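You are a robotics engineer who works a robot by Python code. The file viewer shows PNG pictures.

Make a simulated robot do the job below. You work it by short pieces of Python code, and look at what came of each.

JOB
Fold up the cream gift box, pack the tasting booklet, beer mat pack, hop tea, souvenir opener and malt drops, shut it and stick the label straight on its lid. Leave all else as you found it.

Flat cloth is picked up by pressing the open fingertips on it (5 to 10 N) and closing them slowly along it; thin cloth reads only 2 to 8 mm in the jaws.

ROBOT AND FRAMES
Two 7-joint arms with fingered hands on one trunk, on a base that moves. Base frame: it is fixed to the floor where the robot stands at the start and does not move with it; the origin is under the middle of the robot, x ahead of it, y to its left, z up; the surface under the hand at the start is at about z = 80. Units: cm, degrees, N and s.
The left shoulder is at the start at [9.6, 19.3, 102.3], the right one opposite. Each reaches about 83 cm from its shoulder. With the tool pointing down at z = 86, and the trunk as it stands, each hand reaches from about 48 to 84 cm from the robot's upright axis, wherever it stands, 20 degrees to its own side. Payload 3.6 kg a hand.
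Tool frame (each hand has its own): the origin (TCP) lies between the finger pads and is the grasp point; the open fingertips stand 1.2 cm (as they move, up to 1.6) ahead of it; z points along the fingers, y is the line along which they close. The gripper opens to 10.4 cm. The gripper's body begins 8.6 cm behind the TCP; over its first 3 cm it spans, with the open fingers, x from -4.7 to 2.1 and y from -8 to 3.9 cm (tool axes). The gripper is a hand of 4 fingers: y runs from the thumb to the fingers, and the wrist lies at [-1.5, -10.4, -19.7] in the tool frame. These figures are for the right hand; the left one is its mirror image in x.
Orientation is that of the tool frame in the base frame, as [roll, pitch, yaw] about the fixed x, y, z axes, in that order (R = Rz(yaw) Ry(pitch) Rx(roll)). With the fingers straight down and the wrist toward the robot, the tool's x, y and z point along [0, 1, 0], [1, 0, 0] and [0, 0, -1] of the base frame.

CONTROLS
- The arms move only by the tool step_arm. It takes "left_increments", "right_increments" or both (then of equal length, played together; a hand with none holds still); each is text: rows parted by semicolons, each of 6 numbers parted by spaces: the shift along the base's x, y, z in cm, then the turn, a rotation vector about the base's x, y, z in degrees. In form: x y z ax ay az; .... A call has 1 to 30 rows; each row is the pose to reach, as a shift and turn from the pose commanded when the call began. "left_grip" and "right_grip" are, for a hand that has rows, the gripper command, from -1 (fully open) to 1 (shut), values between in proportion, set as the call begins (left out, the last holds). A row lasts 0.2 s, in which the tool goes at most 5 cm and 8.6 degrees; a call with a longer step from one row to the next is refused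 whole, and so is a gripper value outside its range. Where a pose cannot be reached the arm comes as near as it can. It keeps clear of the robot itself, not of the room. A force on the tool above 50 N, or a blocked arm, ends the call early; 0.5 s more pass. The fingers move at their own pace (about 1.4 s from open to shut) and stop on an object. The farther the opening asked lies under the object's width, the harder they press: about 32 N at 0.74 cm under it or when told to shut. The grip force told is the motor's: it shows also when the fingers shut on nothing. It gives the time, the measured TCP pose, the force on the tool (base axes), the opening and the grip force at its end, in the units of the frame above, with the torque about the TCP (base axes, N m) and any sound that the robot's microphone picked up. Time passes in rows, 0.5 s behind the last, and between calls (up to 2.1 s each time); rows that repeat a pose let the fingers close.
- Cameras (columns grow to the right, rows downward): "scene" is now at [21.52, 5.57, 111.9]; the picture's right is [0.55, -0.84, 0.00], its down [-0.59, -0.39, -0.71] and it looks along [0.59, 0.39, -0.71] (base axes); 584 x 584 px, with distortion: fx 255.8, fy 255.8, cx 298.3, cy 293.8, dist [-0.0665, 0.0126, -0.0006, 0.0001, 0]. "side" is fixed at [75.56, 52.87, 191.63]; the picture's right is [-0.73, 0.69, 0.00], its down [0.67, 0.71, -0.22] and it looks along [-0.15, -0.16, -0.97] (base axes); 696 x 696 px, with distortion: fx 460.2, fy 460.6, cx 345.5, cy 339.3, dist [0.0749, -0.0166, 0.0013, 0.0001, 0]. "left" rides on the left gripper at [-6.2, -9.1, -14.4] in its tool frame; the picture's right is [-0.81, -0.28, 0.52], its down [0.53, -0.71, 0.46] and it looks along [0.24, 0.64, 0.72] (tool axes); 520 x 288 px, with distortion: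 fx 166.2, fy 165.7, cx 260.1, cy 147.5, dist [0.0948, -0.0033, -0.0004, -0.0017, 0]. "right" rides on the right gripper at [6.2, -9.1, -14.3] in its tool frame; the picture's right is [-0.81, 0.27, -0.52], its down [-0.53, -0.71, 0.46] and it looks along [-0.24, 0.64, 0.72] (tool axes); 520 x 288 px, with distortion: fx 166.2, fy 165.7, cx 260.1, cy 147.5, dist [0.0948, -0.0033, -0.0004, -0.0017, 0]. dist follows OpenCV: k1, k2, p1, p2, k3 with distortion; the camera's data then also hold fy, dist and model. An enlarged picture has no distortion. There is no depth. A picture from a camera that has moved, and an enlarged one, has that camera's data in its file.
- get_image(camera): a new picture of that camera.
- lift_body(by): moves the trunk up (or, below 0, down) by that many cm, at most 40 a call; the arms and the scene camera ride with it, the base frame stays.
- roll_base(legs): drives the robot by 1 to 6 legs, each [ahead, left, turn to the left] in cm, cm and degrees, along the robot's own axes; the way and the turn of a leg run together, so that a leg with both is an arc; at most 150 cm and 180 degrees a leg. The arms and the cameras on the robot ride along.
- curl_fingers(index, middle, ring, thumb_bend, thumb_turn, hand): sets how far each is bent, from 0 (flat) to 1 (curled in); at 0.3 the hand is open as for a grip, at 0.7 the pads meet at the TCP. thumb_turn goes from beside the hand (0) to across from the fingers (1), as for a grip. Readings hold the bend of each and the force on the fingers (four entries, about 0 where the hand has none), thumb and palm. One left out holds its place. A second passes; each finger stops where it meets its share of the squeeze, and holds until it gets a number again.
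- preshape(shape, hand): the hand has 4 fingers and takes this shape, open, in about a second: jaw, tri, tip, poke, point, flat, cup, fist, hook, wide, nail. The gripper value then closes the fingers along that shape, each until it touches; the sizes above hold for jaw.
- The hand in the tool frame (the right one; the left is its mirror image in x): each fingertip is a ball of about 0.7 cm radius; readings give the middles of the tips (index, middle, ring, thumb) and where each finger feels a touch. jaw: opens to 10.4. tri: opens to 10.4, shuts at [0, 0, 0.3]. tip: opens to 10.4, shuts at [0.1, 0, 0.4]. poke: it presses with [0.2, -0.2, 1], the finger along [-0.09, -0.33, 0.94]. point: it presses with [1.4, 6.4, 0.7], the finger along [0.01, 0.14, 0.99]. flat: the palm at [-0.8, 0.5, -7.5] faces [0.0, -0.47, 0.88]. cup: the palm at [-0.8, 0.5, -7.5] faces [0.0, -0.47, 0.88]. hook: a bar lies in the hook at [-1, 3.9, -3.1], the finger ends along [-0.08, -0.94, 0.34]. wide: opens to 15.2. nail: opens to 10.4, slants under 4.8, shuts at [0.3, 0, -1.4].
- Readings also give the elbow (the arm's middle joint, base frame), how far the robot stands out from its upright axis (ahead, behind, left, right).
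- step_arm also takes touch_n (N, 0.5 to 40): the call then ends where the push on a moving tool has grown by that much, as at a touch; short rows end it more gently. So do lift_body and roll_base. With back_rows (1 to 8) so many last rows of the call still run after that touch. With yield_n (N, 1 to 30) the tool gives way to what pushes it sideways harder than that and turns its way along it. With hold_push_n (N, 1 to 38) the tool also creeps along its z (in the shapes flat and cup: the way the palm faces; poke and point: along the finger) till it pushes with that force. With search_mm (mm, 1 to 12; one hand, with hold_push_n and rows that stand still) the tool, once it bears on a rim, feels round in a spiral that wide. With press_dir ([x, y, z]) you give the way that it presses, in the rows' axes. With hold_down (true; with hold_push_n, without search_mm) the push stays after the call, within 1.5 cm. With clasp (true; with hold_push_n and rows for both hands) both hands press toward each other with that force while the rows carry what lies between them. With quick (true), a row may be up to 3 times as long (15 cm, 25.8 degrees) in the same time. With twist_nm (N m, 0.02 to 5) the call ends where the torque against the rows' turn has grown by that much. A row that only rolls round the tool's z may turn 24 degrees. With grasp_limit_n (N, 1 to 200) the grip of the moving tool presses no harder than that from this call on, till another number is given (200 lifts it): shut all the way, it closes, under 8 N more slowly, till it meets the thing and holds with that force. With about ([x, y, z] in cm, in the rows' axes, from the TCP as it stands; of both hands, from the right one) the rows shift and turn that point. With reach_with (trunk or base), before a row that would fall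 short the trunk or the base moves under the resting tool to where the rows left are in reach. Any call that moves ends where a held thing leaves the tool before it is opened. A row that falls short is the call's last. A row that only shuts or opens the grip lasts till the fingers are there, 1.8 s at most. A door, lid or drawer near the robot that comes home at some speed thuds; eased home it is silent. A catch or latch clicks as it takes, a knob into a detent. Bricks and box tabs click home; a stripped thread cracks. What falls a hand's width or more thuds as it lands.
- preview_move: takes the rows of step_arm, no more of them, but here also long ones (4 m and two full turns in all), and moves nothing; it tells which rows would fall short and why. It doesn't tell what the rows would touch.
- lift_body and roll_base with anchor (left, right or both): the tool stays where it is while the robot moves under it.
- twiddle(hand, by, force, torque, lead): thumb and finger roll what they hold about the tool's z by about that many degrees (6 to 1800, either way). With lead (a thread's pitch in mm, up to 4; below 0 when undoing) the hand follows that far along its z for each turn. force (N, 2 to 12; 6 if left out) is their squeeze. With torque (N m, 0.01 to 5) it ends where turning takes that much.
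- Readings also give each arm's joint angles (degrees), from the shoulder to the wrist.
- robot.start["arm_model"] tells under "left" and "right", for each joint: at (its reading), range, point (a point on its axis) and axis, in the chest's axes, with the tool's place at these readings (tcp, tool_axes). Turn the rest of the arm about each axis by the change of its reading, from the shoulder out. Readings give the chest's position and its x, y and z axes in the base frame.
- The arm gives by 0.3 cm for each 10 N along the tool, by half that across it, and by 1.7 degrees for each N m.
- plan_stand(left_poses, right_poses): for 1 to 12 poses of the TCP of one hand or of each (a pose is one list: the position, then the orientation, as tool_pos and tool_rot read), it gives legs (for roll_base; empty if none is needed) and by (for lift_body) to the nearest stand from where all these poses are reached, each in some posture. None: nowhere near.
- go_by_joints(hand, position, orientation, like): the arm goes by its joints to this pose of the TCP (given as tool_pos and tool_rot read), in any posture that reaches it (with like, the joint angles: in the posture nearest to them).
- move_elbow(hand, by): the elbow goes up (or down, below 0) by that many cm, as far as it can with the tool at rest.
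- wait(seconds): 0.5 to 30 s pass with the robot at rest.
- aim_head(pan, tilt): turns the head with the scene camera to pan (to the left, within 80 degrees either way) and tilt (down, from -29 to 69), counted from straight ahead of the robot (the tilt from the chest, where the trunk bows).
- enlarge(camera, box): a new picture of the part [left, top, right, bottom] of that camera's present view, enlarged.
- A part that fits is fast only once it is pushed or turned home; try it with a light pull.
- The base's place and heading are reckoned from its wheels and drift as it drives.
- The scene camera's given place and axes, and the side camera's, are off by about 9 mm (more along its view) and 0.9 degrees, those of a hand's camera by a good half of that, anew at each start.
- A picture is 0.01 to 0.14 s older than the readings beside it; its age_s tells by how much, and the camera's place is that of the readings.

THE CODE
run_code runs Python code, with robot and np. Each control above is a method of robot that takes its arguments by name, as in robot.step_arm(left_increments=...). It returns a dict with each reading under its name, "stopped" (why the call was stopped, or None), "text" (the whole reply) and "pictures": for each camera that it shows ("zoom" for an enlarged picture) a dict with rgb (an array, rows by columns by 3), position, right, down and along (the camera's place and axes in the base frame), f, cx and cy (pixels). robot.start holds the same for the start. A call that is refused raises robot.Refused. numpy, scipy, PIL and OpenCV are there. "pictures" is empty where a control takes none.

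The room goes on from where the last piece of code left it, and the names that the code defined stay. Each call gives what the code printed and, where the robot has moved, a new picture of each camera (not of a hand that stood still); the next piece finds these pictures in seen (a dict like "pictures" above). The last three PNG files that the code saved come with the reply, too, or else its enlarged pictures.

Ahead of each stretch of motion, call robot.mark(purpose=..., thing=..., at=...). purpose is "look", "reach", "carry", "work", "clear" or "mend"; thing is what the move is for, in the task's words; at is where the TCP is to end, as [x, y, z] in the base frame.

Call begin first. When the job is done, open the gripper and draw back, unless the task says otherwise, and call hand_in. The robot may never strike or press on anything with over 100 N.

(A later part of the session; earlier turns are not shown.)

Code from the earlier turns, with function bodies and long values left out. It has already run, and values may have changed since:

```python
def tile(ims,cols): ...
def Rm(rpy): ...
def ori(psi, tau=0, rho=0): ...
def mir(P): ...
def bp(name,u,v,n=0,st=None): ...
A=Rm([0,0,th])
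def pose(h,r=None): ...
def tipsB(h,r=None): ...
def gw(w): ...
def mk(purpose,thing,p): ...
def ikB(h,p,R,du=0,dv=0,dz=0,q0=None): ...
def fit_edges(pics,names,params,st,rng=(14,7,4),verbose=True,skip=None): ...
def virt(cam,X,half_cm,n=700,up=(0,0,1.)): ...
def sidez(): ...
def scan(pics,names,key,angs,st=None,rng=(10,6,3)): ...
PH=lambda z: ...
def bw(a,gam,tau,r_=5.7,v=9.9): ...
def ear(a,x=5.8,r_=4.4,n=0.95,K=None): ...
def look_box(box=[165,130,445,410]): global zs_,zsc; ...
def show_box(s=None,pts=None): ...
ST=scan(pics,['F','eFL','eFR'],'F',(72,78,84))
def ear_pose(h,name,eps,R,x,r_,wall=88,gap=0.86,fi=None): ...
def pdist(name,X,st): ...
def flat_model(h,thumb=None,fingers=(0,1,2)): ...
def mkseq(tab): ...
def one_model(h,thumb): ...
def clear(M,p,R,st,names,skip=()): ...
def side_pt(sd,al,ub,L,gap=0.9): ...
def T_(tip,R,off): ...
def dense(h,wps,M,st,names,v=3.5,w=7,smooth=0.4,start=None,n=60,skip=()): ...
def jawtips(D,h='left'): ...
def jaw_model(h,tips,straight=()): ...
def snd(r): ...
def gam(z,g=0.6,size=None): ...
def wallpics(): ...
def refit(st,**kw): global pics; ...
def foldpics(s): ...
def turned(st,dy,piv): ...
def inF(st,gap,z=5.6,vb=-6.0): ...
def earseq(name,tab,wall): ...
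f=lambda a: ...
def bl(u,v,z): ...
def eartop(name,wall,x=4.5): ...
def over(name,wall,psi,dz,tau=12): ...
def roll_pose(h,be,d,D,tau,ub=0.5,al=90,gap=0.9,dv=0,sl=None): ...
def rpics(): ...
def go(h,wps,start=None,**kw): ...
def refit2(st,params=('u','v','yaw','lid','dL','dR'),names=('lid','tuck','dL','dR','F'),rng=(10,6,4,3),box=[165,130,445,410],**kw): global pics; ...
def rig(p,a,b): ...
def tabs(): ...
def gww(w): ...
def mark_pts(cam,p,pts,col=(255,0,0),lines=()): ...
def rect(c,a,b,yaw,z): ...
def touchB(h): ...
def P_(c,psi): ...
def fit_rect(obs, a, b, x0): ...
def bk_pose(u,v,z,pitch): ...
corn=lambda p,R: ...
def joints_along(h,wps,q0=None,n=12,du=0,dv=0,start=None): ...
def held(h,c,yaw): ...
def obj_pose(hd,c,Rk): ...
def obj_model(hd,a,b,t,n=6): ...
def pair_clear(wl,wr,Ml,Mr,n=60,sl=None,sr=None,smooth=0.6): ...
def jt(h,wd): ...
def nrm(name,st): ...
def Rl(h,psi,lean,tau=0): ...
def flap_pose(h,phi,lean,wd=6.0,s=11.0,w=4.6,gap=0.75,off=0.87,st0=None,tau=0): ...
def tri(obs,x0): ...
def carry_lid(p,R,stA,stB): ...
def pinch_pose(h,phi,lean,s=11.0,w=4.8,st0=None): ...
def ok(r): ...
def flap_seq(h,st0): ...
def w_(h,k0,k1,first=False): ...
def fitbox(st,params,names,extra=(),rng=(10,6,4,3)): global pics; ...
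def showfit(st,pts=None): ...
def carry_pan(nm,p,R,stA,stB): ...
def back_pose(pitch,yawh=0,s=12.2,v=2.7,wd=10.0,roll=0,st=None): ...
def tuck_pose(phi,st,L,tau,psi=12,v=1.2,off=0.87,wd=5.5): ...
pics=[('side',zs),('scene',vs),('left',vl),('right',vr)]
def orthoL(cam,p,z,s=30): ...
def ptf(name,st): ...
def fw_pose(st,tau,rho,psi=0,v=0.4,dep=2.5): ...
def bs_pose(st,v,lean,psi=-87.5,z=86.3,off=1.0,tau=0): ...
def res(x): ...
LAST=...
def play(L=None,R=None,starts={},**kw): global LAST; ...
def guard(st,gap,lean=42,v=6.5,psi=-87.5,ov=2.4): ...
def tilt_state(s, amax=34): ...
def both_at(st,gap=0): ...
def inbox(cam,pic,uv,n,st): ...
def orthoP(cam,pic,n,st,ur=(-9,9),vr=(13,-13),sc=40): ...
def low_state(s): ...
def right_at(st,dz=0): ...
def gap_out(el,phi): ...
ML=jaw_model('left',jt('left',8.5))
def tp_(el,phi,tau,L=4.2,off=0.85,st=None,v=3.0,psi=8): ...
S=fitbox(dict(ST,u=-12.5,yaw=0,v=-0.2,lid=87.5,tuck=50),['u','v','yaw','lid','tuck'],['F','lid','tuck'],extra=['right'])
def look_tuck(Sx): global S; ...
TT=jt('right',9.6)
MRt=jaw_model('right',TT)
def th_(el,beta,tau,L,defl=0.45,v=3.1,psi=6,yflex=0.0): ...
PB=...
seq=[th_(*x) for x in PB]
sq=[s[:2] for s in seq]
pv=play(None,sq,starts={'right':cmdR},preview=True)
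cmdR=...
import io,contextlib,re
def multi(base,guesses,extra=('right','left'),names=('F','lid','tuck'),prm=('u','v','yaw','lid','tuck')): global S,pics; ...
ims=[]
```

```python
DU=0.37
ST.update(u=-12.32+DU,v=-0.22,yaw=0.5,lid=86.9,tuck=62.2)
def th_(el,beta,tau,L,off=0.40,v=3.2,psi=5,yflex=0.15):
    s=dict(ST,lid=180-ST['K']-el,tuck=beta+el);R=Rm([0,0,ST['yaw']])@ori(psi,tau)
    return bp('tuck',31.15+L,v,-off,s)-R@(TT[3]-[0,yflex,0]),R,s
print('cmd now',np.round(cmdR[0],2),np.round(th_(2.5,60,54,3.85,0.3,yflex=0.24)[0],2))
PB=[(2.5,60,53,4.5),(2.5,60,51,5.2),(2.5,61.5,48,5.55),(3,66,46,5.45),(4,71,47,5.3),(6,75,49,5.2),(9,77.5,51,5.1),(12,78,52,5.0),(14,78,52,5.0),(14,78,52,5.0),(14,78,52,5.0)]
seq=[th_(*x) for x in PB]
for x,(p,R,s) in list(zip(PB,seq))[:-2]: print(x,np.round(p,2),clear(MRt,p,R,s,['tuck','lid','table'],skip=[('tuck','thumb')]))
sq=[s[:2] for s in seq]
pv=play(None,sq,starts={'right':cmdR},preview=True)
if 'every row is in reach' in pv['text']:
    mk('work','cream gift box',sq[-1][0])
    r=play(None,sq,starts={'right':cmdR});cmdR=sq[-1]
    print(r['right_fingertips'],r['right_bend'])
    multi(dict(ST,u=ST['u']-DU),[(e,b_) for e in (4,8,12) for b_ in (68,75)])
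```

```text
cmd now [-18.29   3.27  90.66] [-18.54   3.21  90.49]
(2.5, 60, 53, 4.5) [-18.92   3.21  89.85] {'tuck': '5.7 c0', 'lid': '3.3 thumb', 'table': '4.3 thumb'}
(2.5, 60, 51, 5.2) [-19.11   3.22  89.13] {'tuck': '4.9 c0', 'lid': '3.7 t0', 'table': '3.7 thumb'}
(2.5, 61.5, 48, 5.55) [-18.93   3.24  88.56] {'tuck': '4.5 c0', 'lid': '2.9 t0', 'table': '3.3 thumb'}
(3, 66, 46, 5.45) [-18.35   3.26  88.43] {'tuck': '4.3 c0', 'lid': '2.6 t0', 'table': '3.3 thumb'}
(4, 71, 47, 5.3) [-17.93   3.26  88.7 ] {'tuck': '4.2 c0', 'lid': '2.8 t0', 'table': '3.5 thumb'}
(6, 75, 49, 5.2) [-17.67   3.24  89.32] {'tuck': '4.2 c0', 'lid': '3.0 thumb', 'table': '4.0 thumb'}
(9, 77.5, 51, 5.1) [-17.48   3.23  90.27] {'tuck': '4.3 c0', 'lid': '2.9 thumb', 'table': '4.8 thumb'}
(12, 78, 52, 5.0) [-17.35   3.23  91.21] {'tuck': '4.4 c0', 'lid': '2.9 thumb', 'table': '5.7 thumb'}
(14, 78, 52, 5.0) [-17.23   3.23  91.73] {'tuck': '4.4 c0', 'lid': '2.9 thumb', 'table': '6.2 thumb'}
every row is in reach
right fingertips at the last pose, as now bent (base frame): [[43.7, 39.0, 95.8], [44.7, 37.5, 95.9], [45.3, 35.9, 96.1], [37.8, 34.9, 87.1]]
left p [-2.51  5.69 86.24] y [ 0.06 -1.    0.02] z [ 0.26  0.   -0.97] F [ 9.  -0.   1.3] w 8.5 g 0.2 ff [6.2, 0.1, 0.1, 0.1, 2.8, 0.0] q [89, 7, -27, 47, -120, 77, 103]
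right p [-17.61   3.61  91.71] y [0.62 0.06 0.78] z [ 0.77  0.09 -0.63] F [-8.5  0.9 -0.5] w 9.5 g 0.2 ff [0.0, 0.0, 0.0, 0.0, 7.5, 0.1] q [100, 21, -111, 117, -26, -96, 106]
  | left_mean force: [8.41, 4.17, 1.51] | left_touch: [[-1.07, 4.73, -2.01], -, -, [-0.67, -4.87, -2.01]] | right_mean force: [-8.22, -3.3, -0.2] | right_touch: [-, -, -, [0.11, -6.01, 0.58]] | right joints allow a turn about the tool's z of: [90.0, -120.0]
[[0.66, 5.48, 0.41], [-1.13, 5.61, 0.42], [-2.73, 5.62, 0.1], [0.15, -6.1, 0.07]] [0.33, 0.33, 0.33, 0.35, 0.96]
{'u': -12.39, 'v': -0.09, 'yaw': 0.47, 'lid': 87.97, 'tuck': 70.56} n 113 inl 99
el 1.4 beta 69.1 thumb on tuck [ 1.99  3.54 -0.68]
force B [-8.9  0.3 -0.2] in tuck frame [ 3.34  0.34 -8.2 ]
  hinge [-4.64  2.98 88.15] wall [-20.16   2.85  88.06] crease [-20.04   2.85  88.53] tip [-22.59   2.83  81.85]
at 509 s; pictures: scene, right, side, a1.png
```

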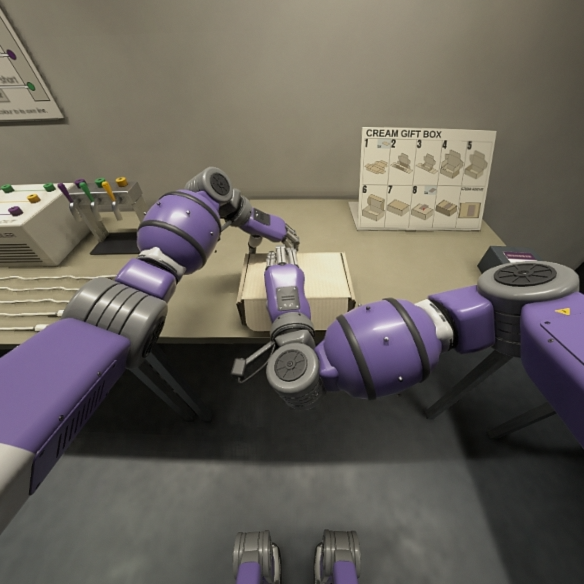

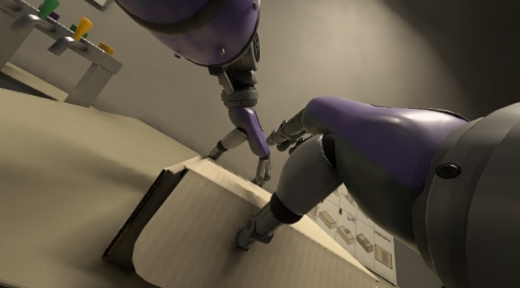

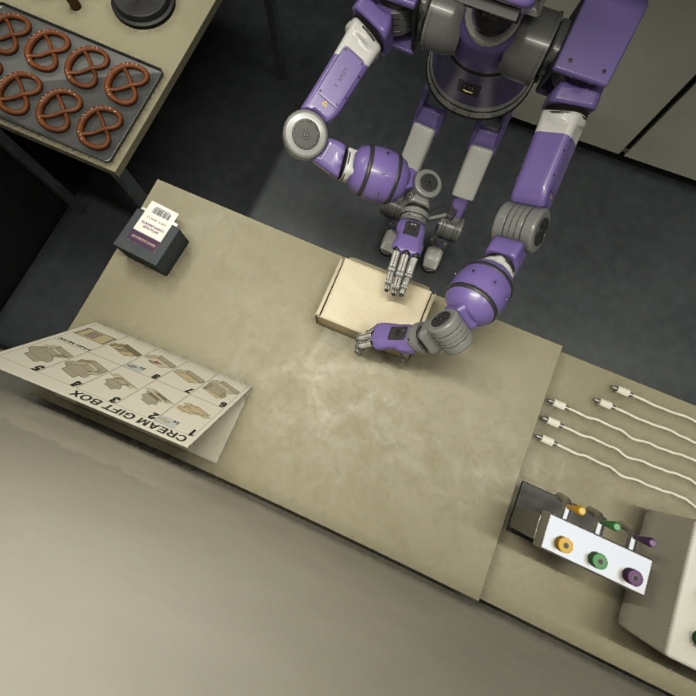

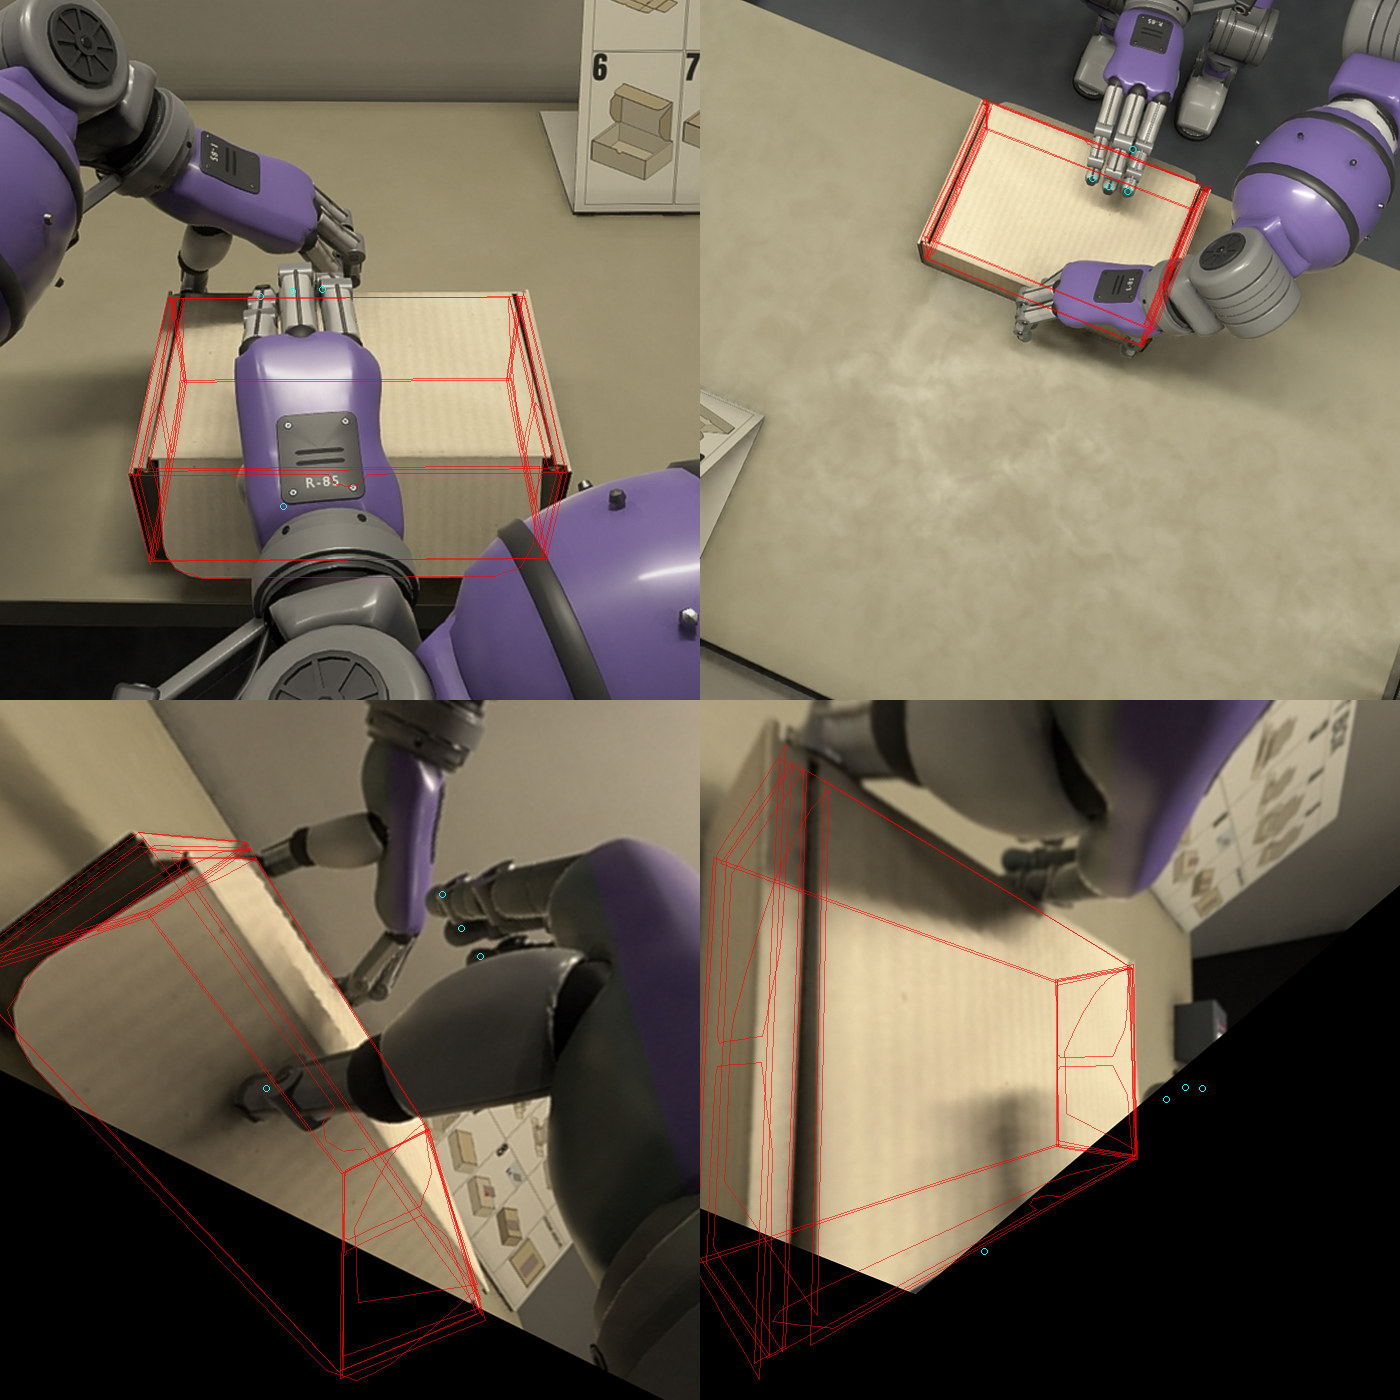

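```python
def thumb_at(u,z,tau,v=3.3,psi=5):
    R=Rm([0,0,ST['yaw']])@ori(psi,tau);return np.array([u,v-0.2,z])-R@TT[3],R
print(np.round(cmdR[0]+cmdR[1]@TT[3],2))
sq=[thumb_at(*x) for x in [(-21.4,87.1,52),(-22.5,87.1,52),(-23.8,87.0,51),(-25.2,86.6,50),(-26.3,85.7,48),(-26.7,84.6,47),(-26.7,84.2,47)]]
pv=play(None,sq,starts={'right':cmdR},preview=True)
if 'every row is in reach' in pv['text']:
    mk('mend','cream gift box',sq[-1][0])
    r=play(None,sq,starts={'right':cmdR});cmdR=sq[-1]
    multi(dict(ST,u=ST['u']-DU-0.2,F=89.5),[(e,ph-e) for e in (4,10,17,24,31) for ph in (36,46)])
```

```text
[-20.49   2.91  87.19]
every row is in reach
right fingertips at the last pose, as now bent (base frame): [[38.6, 37.0, 92.2], [39.6, 35.6, 92.3], [40.2, 34.0, 92.5], [31.8, 32.6, 83.9]]
left p [-2.82  5.56 86.09] y [ 0.06 -1.    0.02] z [ 0.26  0.   -0.97] F [2.5 0.1 1.5] w 8.48 g 0.9 ff [1.8, 0.0, 0.0, 0.0, 0.0, 0.0] q [89, 8, -27, 48, -120, 77, 103]
right p [-22.84   3.57  88.64] y [0.68 0.07 0.73] z [ 0.73  0.08 -0.68] F [ 0.3 -0.  -0.9] w 9.68 g 0.0 ff [0.1, 0.0, 0.1, 0.0, 0.1, 0.0] q [96, 19, -114, 122, -27, -104, 104]
  | left_touch: [[-1.38, 4.78, -2.12], -, -, -] | right joints allow a turn about the tool's z of: [100.0, -120.0]
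{'u': -12.69, 'v': -0.4, 'yaw': 0.93, 'lid': 84.87, 'tuck': 44.09} n 111 inl 104
el 4.5 beta 39.6 thumb on tuck [7.86 3.87 0.02]
force B [ 0.3 -0.  -0.9] in tuck frame [ 0.33 -0.03  0.89]
  hinge [-4.98  2.73 88.15] wall [-20.66   2.47  88.06] crease [-20.33   2.48  89.37] tip [-25.84   2.39  84.81]
at 511 s; pictures: scene, right, side, a1.png
```

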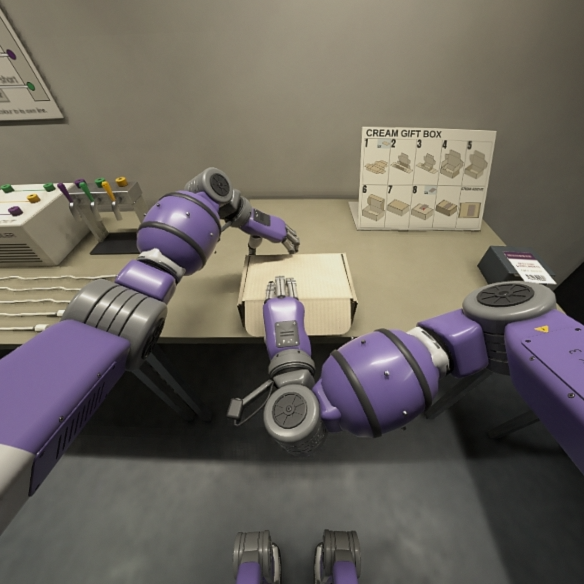

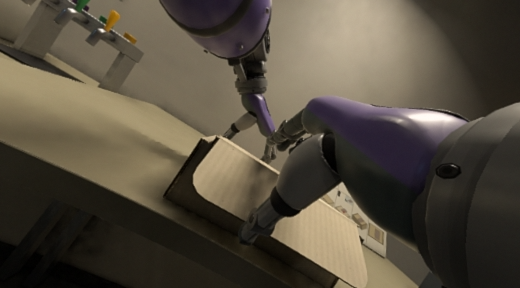

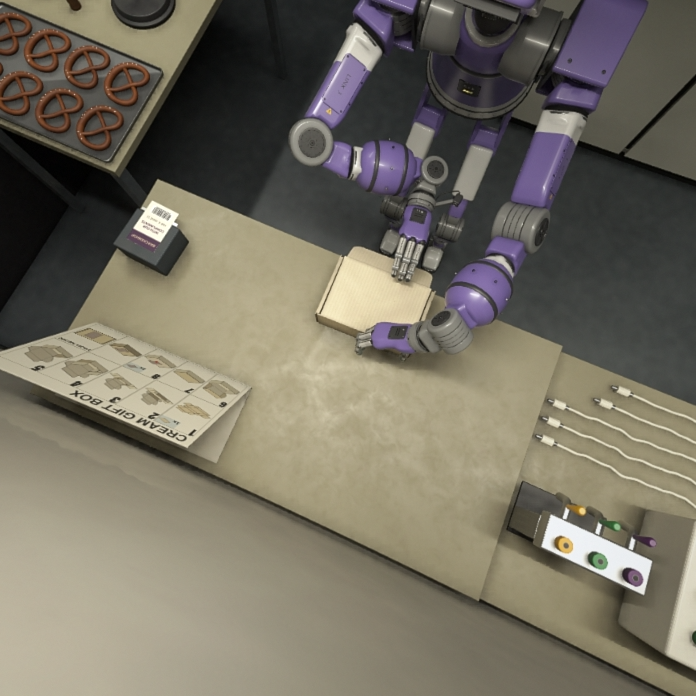

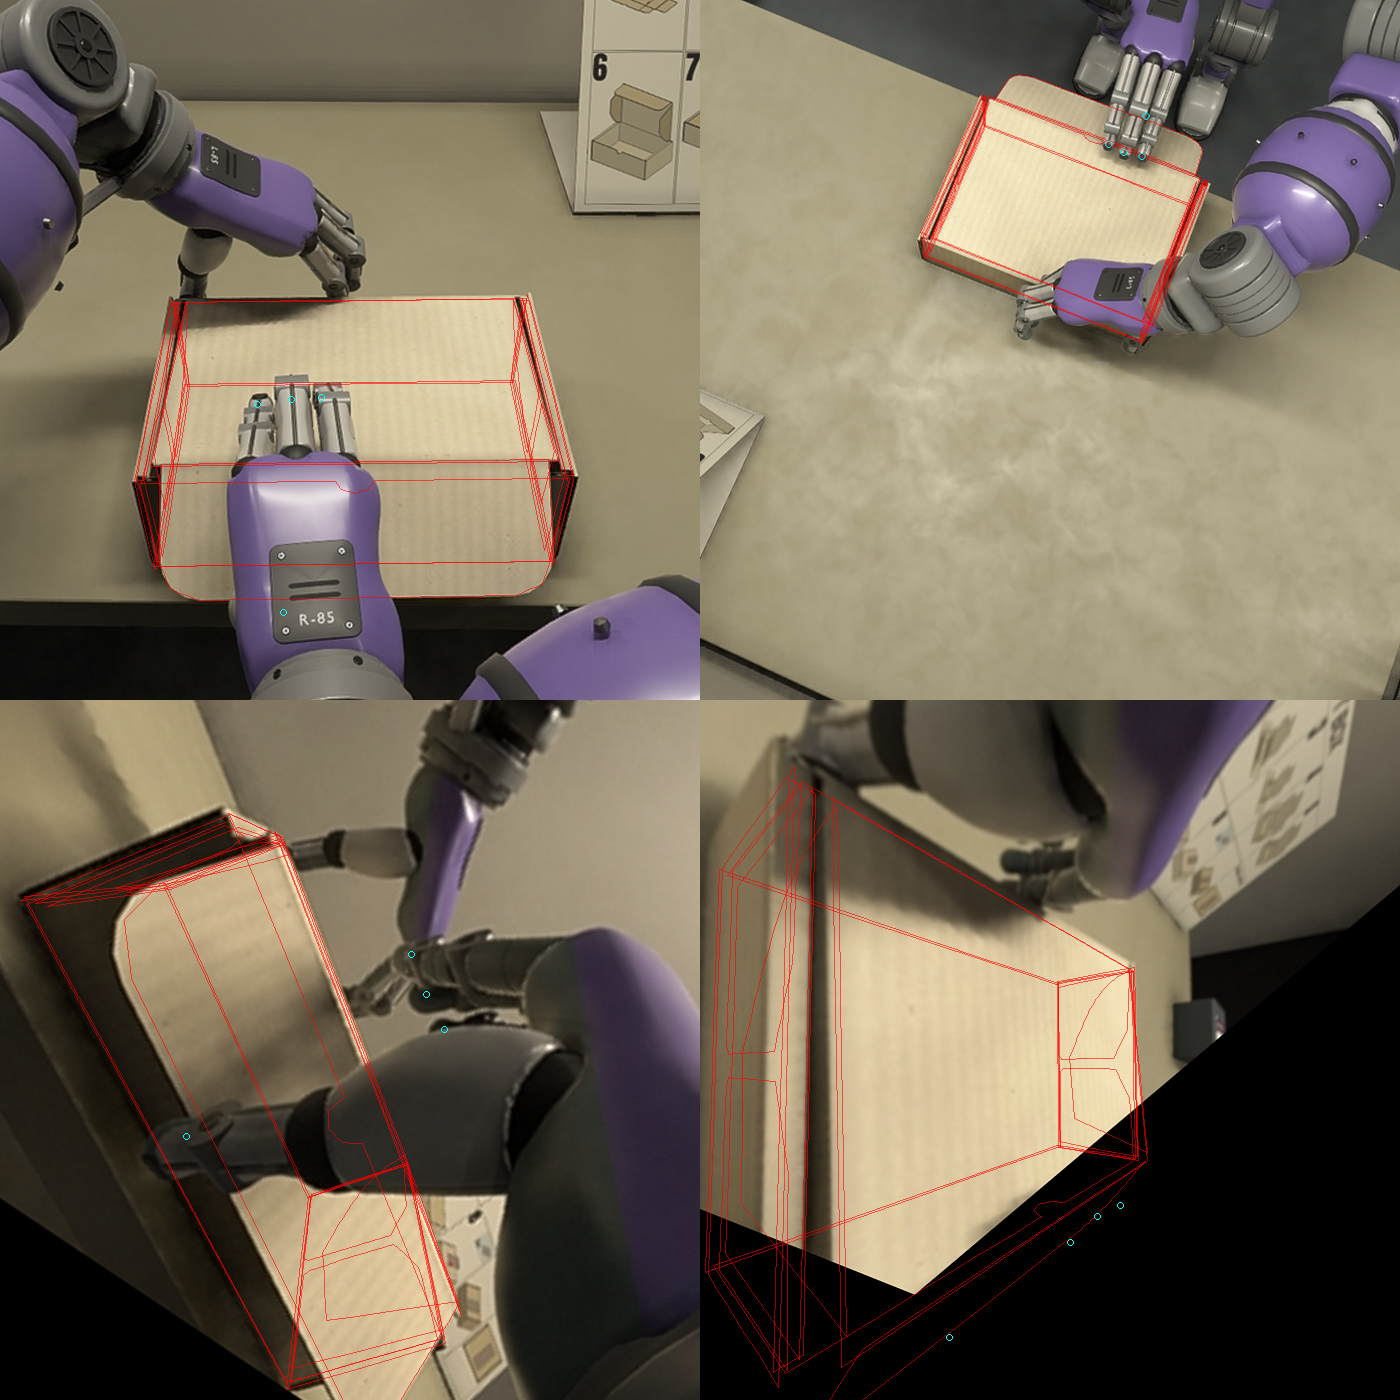

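```python
ST.update(u=-12.69+DU,v=-0.4,yaw=0.8,F=89.5,lid=84.87,tuck=44.1)
def ed_(el,phi,tau,ov=1.0,gap=0.68,du=0.0,v=3.6,psi=5):
    s=dict(ST,u=ST['u']+du,lid=180-ST['K']-el,tuck=phi);R=Rm([0,0,ST['yaw']])@ori(psi,tau)
    return bp('tuck',38.3,v,0,s)-R@np.array([0,gap,-ov])-R@TT[3],R,s
PE=[(4.5,44,46,0.5,0.95,0),(4.5,44,45,1.05,0.8,0),(7,47,44,1.05,0.65,0.05),(11,53,42,1,0.6,0.1),(16,62,39,1,0.55,0.15),(21,70,36,1,0.5,0.2),(26,77,34,1,0.5,0.2),(31,84,32,1,0.5,0.2),(35,91,31,1,0.5,0.2),(37,98,30,1,0.5,0.2),(37.5,103,30,1,0.5,0.2),(37.5,105,30,1,0.5,0.2)]
seq=[ed_(*x) for x in PE]
print(np.round(cmdR[0]+cmdR[1]@TT[3],2))
q=np.array(LAST['right_joint angles'],float)
for x,(p,R,s) in zip(PE,seq):
    q,e,mg,pts=ikB('right',p,R,0,0,0,q)
    X=ML[0][:,:3]@pose('left')[1].T+pose('left')[0];Y=MRt[0][:,:3]@R.T+p;D=np.linalg.norm(X[:,None]-Y[None],axis=2)-ML[0][:,3][:,None]-MRt[0][:,3][None]
    print(x[:3],np.round(p+R@TT[3],2),clear(MRt,p,R,s,['tuck','lid','F','table'],skip=[('tuck','thumb')]),int(q[3]),round(D.min(),1))
sq=[s[:2] for s in seq];sq+=[sq[-1]]*2
pv=play(None,sq,starts={'right':cmdR},preview=True)
```

```text
[-26.7   3.1  84.2]
(4.5, 44, 46) [-25.77   2.99  83.78] {'tuck': '2.2 t0', 'lid': '1.6 t0', 'F': '3.4 t0', 'table': '3.8 thumb'} 120 9.5
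(4.5, 44, 45) [-25.3    3.03  83.5 ] {'tuck': '2.1 c0', 'lid': '1.2 t0', 'F': '3.4 c0', 'table': '3.3 thumb'} 119 9.4
(7, 47, 44) [-25.05   3.04  84.22] {'tuck': '2.2 c0', 'lid': '1.3 t0', 'F': '3.8 thumb', 'table': '3.8 thumb'} 120 8.9
(11, 53, 42) [-24.71   3.05  85.16] {'tuck': '2.2 c0', 'lid': '1.1 t0', 'F': '3.5 thumb', 'table': '4.5 thumb'} 121 8.2
(16, 62, 39) [-24.02   3.05  86.13] {'tuck': '2.0 c0', 'lid': '0.8 t0', 'F': '2.9 thumb', 'table': '5.3 thumb'} 121 7.1
(21, 70, 36) [-23.29   3.06  87.17] {'tuck': '1.9 c0', 'lid': '0.7 t0', 'F': '2.2 thumb', 'table': '6.2 thumb'} 121 6.0
(26, 77, 34) [-22.6    3.07  88.24] {'tuck': '1.6 c0', 'lid': '0.8 t0', 'F': '1.5 thumb', 'table': '7.3 thumb'} 120 5.0
(31, 84, 32) [-21.8    3.07  89.26] {'tuck': '1.4 c0', 'lid': '0.9 t0', 'F': '1.0 thumb', 'table': '8.3 thumb'} 119 4.1
(35, 91, 31) [-20.93   3.08  89.94] {'tuck': '1.1 c0', 'lid': '1.1 c0', 'F': '1.0 thumb', 'table': '9.0 thumb'} 117 3.2
(37, 98, 30) [-20.1    3.09  90.05] {'tuck': '0.8 c0', 'lid': '0.8 c0', 'F': '0.9 thumb', 'table': '9.1 thumb'} 116 2.3
(37.5, 103, 30) [-19.52   3.1   89.9 ] {'tuck': '0.7 c0', 'lid': '0.7 c0', 'F': '0.9 thumb', 'table': '9.0 thumb'} 114 1.8
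(37.5, 105, 30) [-19.29   3.11  89.8 ] {'tuck': '0.6 c0', 'lid': '0.6 c0', 'F': '0.9 thumb', 'table': '8.9 thumb'} 114 1.5
every row is in reach
right fingertips at the last pose, as now bent (base frame): [[47.1, 41.0, 95.2], [48.1, 39.6, 95.3], [48.8, 38.0, 95.5], [39.1, 35.7, 89.8]]
at 511 s; pictures: scene, side
```

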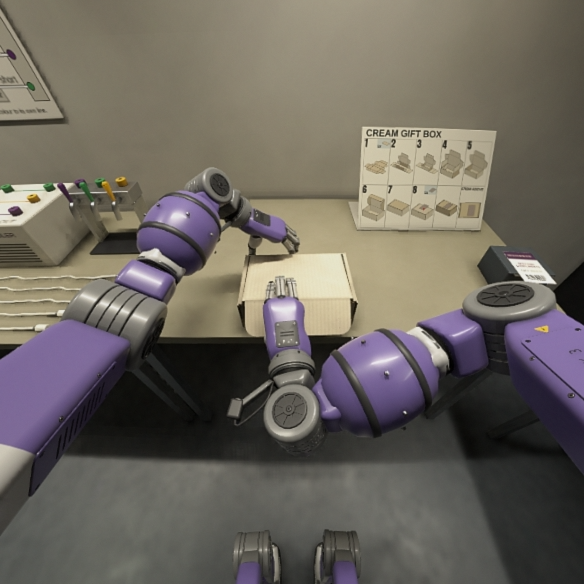

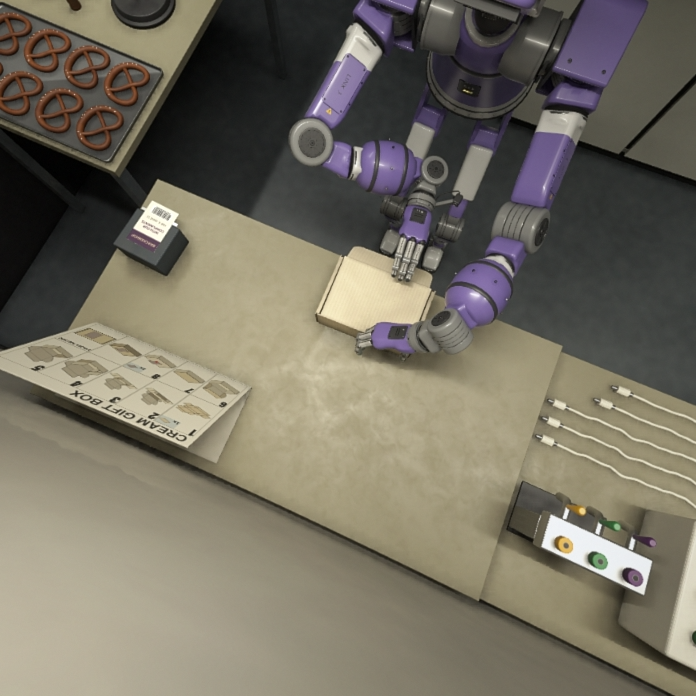

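```python
PE=[(4.5,44,46,0.5,0.95,0),(4.5,44,45,1.05,0.8,0),(7,47,44,1.05,0.65,0.05),(11,53,42,1,0.6,0.1),(16,62,39,1,0.55,0.15),(21,70,37,1,0.5,0.2),(26,77,35,1,0.5,0.2),(31,84,34,1,0.5,0.2),(34.5,91,33,1,0.5,0.2),(35.5,96,33,1,0.5,0.2),(35.5,98,33,1,0.5,0.2)]
seq=[ed_(*x) for x in PE];sq=[s[:2] for s in seq];sq+=[sq[-1]]*2
mk('work','cream gift box',sq[-1][0])
r=play(None,sq,starts={'right':cmdR});cmdR=sq[-1]
print(r['right_fingertips'])
multi(dict(ST,u=-12.5),[(e,ph-e) for e in (30,35,40) for ph in (82,90,98)])
```

```text
left p [-2.79  5.55 86.09] y [ 0.06 -1.    0.02] z [ 0.26  0.   -0.97] F [ 2.7 -0.2  2.3] w 8.52 g 0.7 ff [2.6, 0.1, 0.0, 0.0, 0.6, 0.0] q [89, 8, -27, 47, -120, 77, 103]
right p [-15.58   3.63  92.73] y [0.84 0.09 0.54] z [ 0.54  0.06 -0.84] F [-2.9  0.1 -0.9] w 9.21 g 0.1 ff [0.1, 0.1, 0.1, 0.0, 2.7, 0.0] q [105, 23, -98, 117, 2, -88, 96]
  | left_mean force: [3.09, 1.27, 1.11] | left_touch: [[-1.27, 4.8, -2.21], -, -, [-0.88, -4.96, -2.21]] | right_mean force: [-2.54, -1.29, -0.51] | right_touch: [-, -, -, [-0.03, -4.85, -0.16]] | right joints allow a turn about the tool's z of: [80.0, -100.0]
[[0.66, 5.48, 0.41], [-1.13, 5.61, 0.42], [-2.73, 5.62, 0.1], [0.01, -5.41, 0.23]]
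{'u': -12.92, 'v': -0.21, 'yaw': 0.57, 'lid': 54.17, 'tuck': 106.75} n 101 inl 88
el 35.2 beta 71.5 thumb on tuck [7.75 3.48 0.26]
force B [-2.8 -0.2 -0.5] in tuck frame [ 1.39 -0.14 -2.54]
  hinge [-5.18  2.86 88.15] wall [-20.87   2.71  88.06] crease [-17.76   2.74  97.03] tip [-20.03   2.72  90.25]
at 513 s; pictures: scene, right, side, a1.png
```

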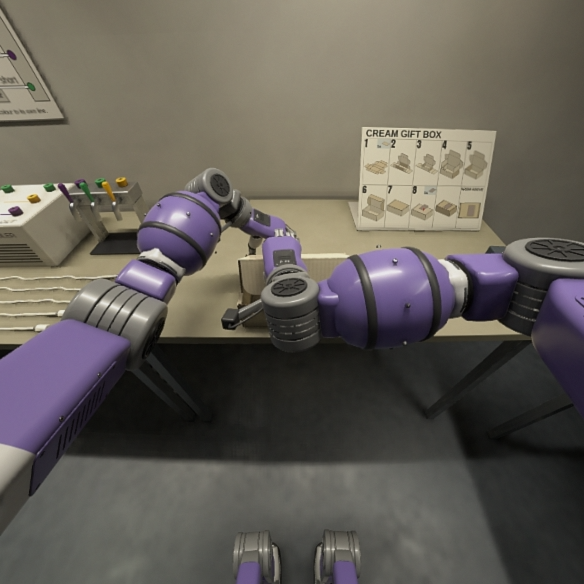

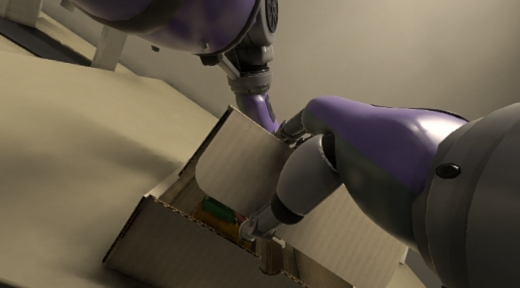

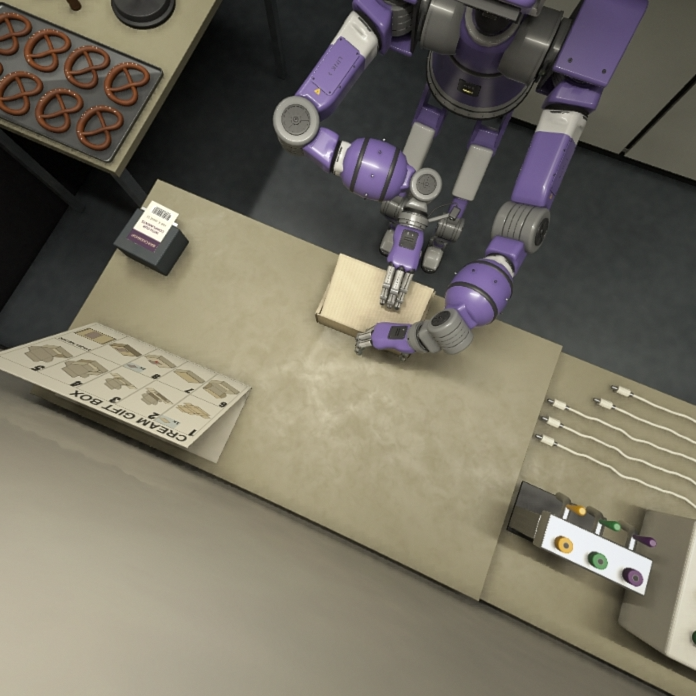

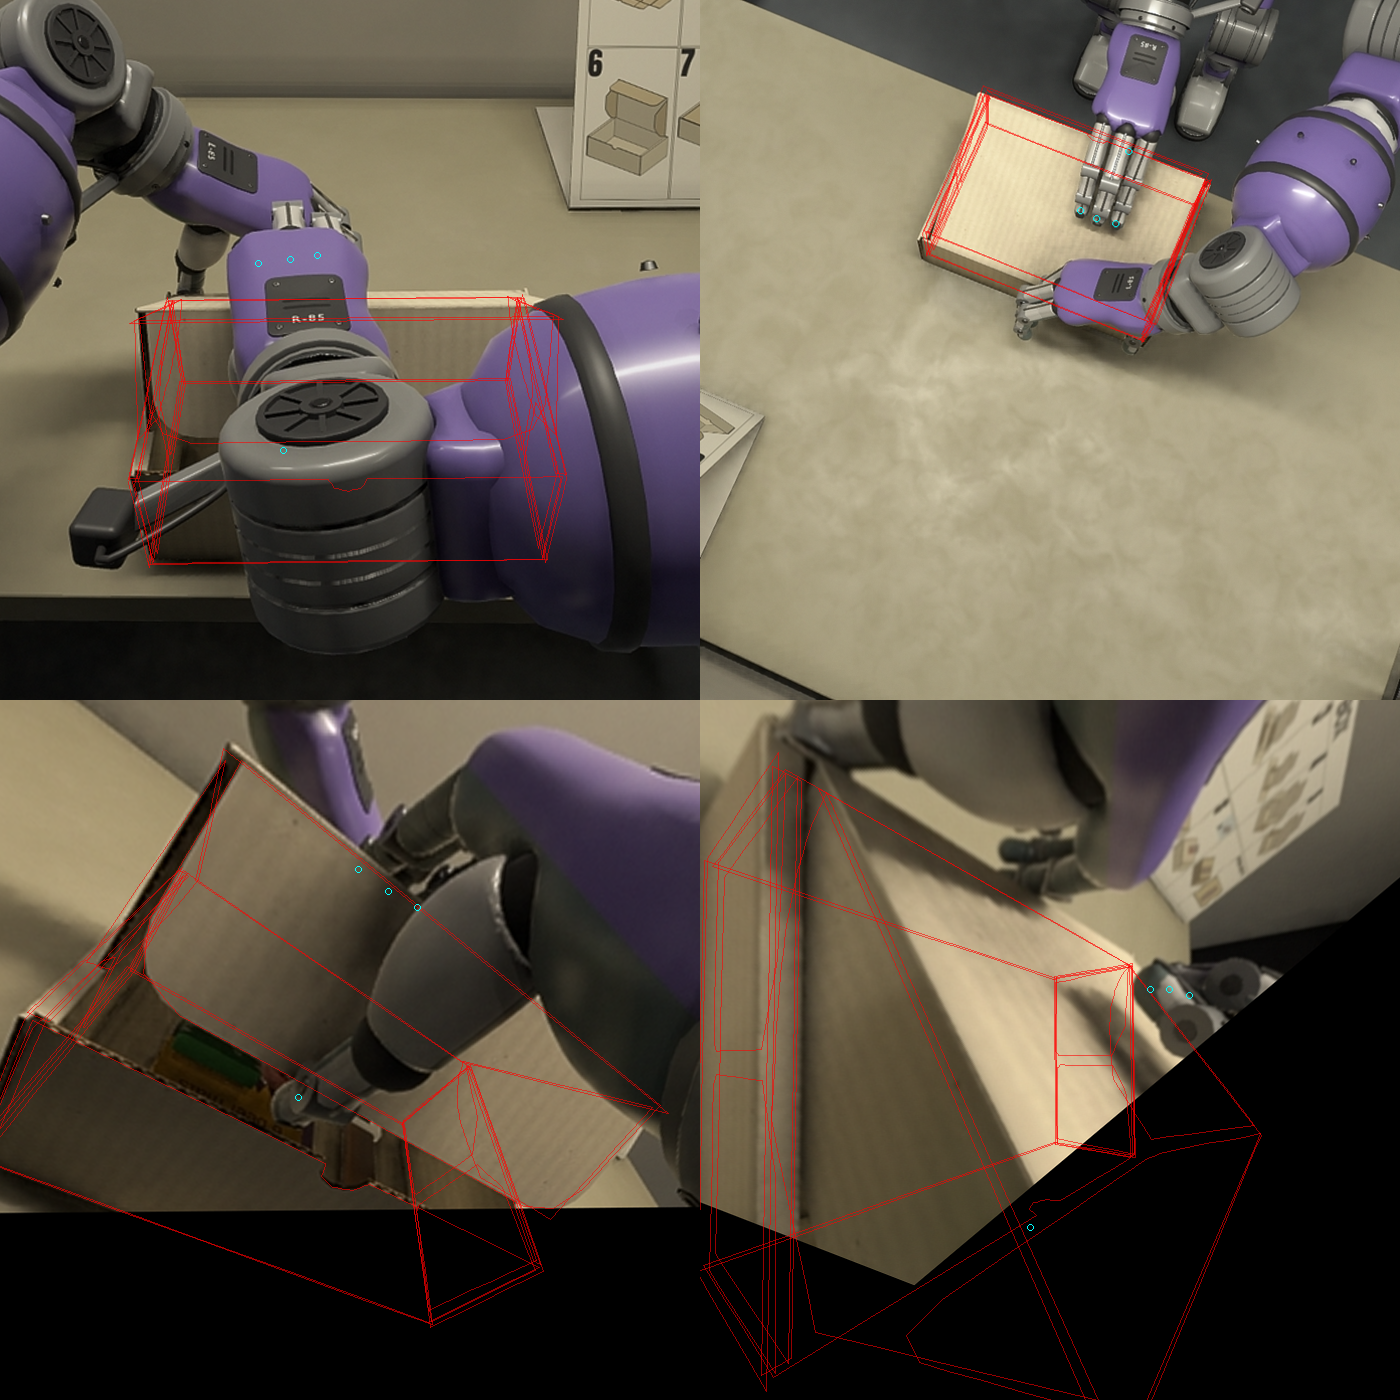

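```python
print(np.round(cmdR[0]+cmdR[1]@TT[3],2))
sq=[thumb_at(u,z,33,v=3.4) for u,z in [(-20.7,89.9),(-21.9,90.5),(-23.2,91.3),(-24.3,92.2),(-24.5,93.4),(-24.0,94.2)]]
mk('work','cream gift box',sq[-1][0])
r=play(None,sq,starts={'right':cmdR});cmdR=sq[-1]
multi(dict(ST,u=-12.7),[(e,ph-e) for e in (31,35,39) for ph in (66,73,80)])
```

```text
[-20.12   3.1   89.64]
left p [-2.81  5.56 86.09] y [ 0.06 -1.    0.02] z [ 0.26  0.   -0.97] F [0.5 0.1 1.6] w 8.52 g 0.7 ff [1.4, 0.0, 0.0, 0.0, 0.1, 0.0] q [89, 8, -27, 48, -120, 77, 103]
right p [-19.48   3.6   97.47] y [0.83 0.09 0.55] z [ 0.54  0.05 -0.84] F [0.7 0.3 0.1] w 9.56 g 0.0 ff [0.0, 0.1, 0.0, 0.0, 0.0, 0.0] q [109, 23, -95, 127, 7, -98, 94]
  | left_touch: [[-1.38, 4.77, -2.24], -, -, -] | right joints allow a turn about the tool's z of: [20.0, -100.0]
{'u': -12.91, 'v': -0.37, 'yaw': 0.75, 'lid': 52.43, 'tuck': 70.92} n 118 inl 108
el 37.0 beta 33.9 thumb on tuck [ 7.2   3.64 -1.07]
force B [0.7 0.3 0.1] in tuck frame [-0.6   0.25  0.29]
  hinge [-5.18  2.73 88.15] wall [-20.87   2.52  88.06] crease [-17.49   2.57  97.41] tip [-23.42   2.49  93.42]
at 515 s; pictures: scene, right, side, a1.png
```

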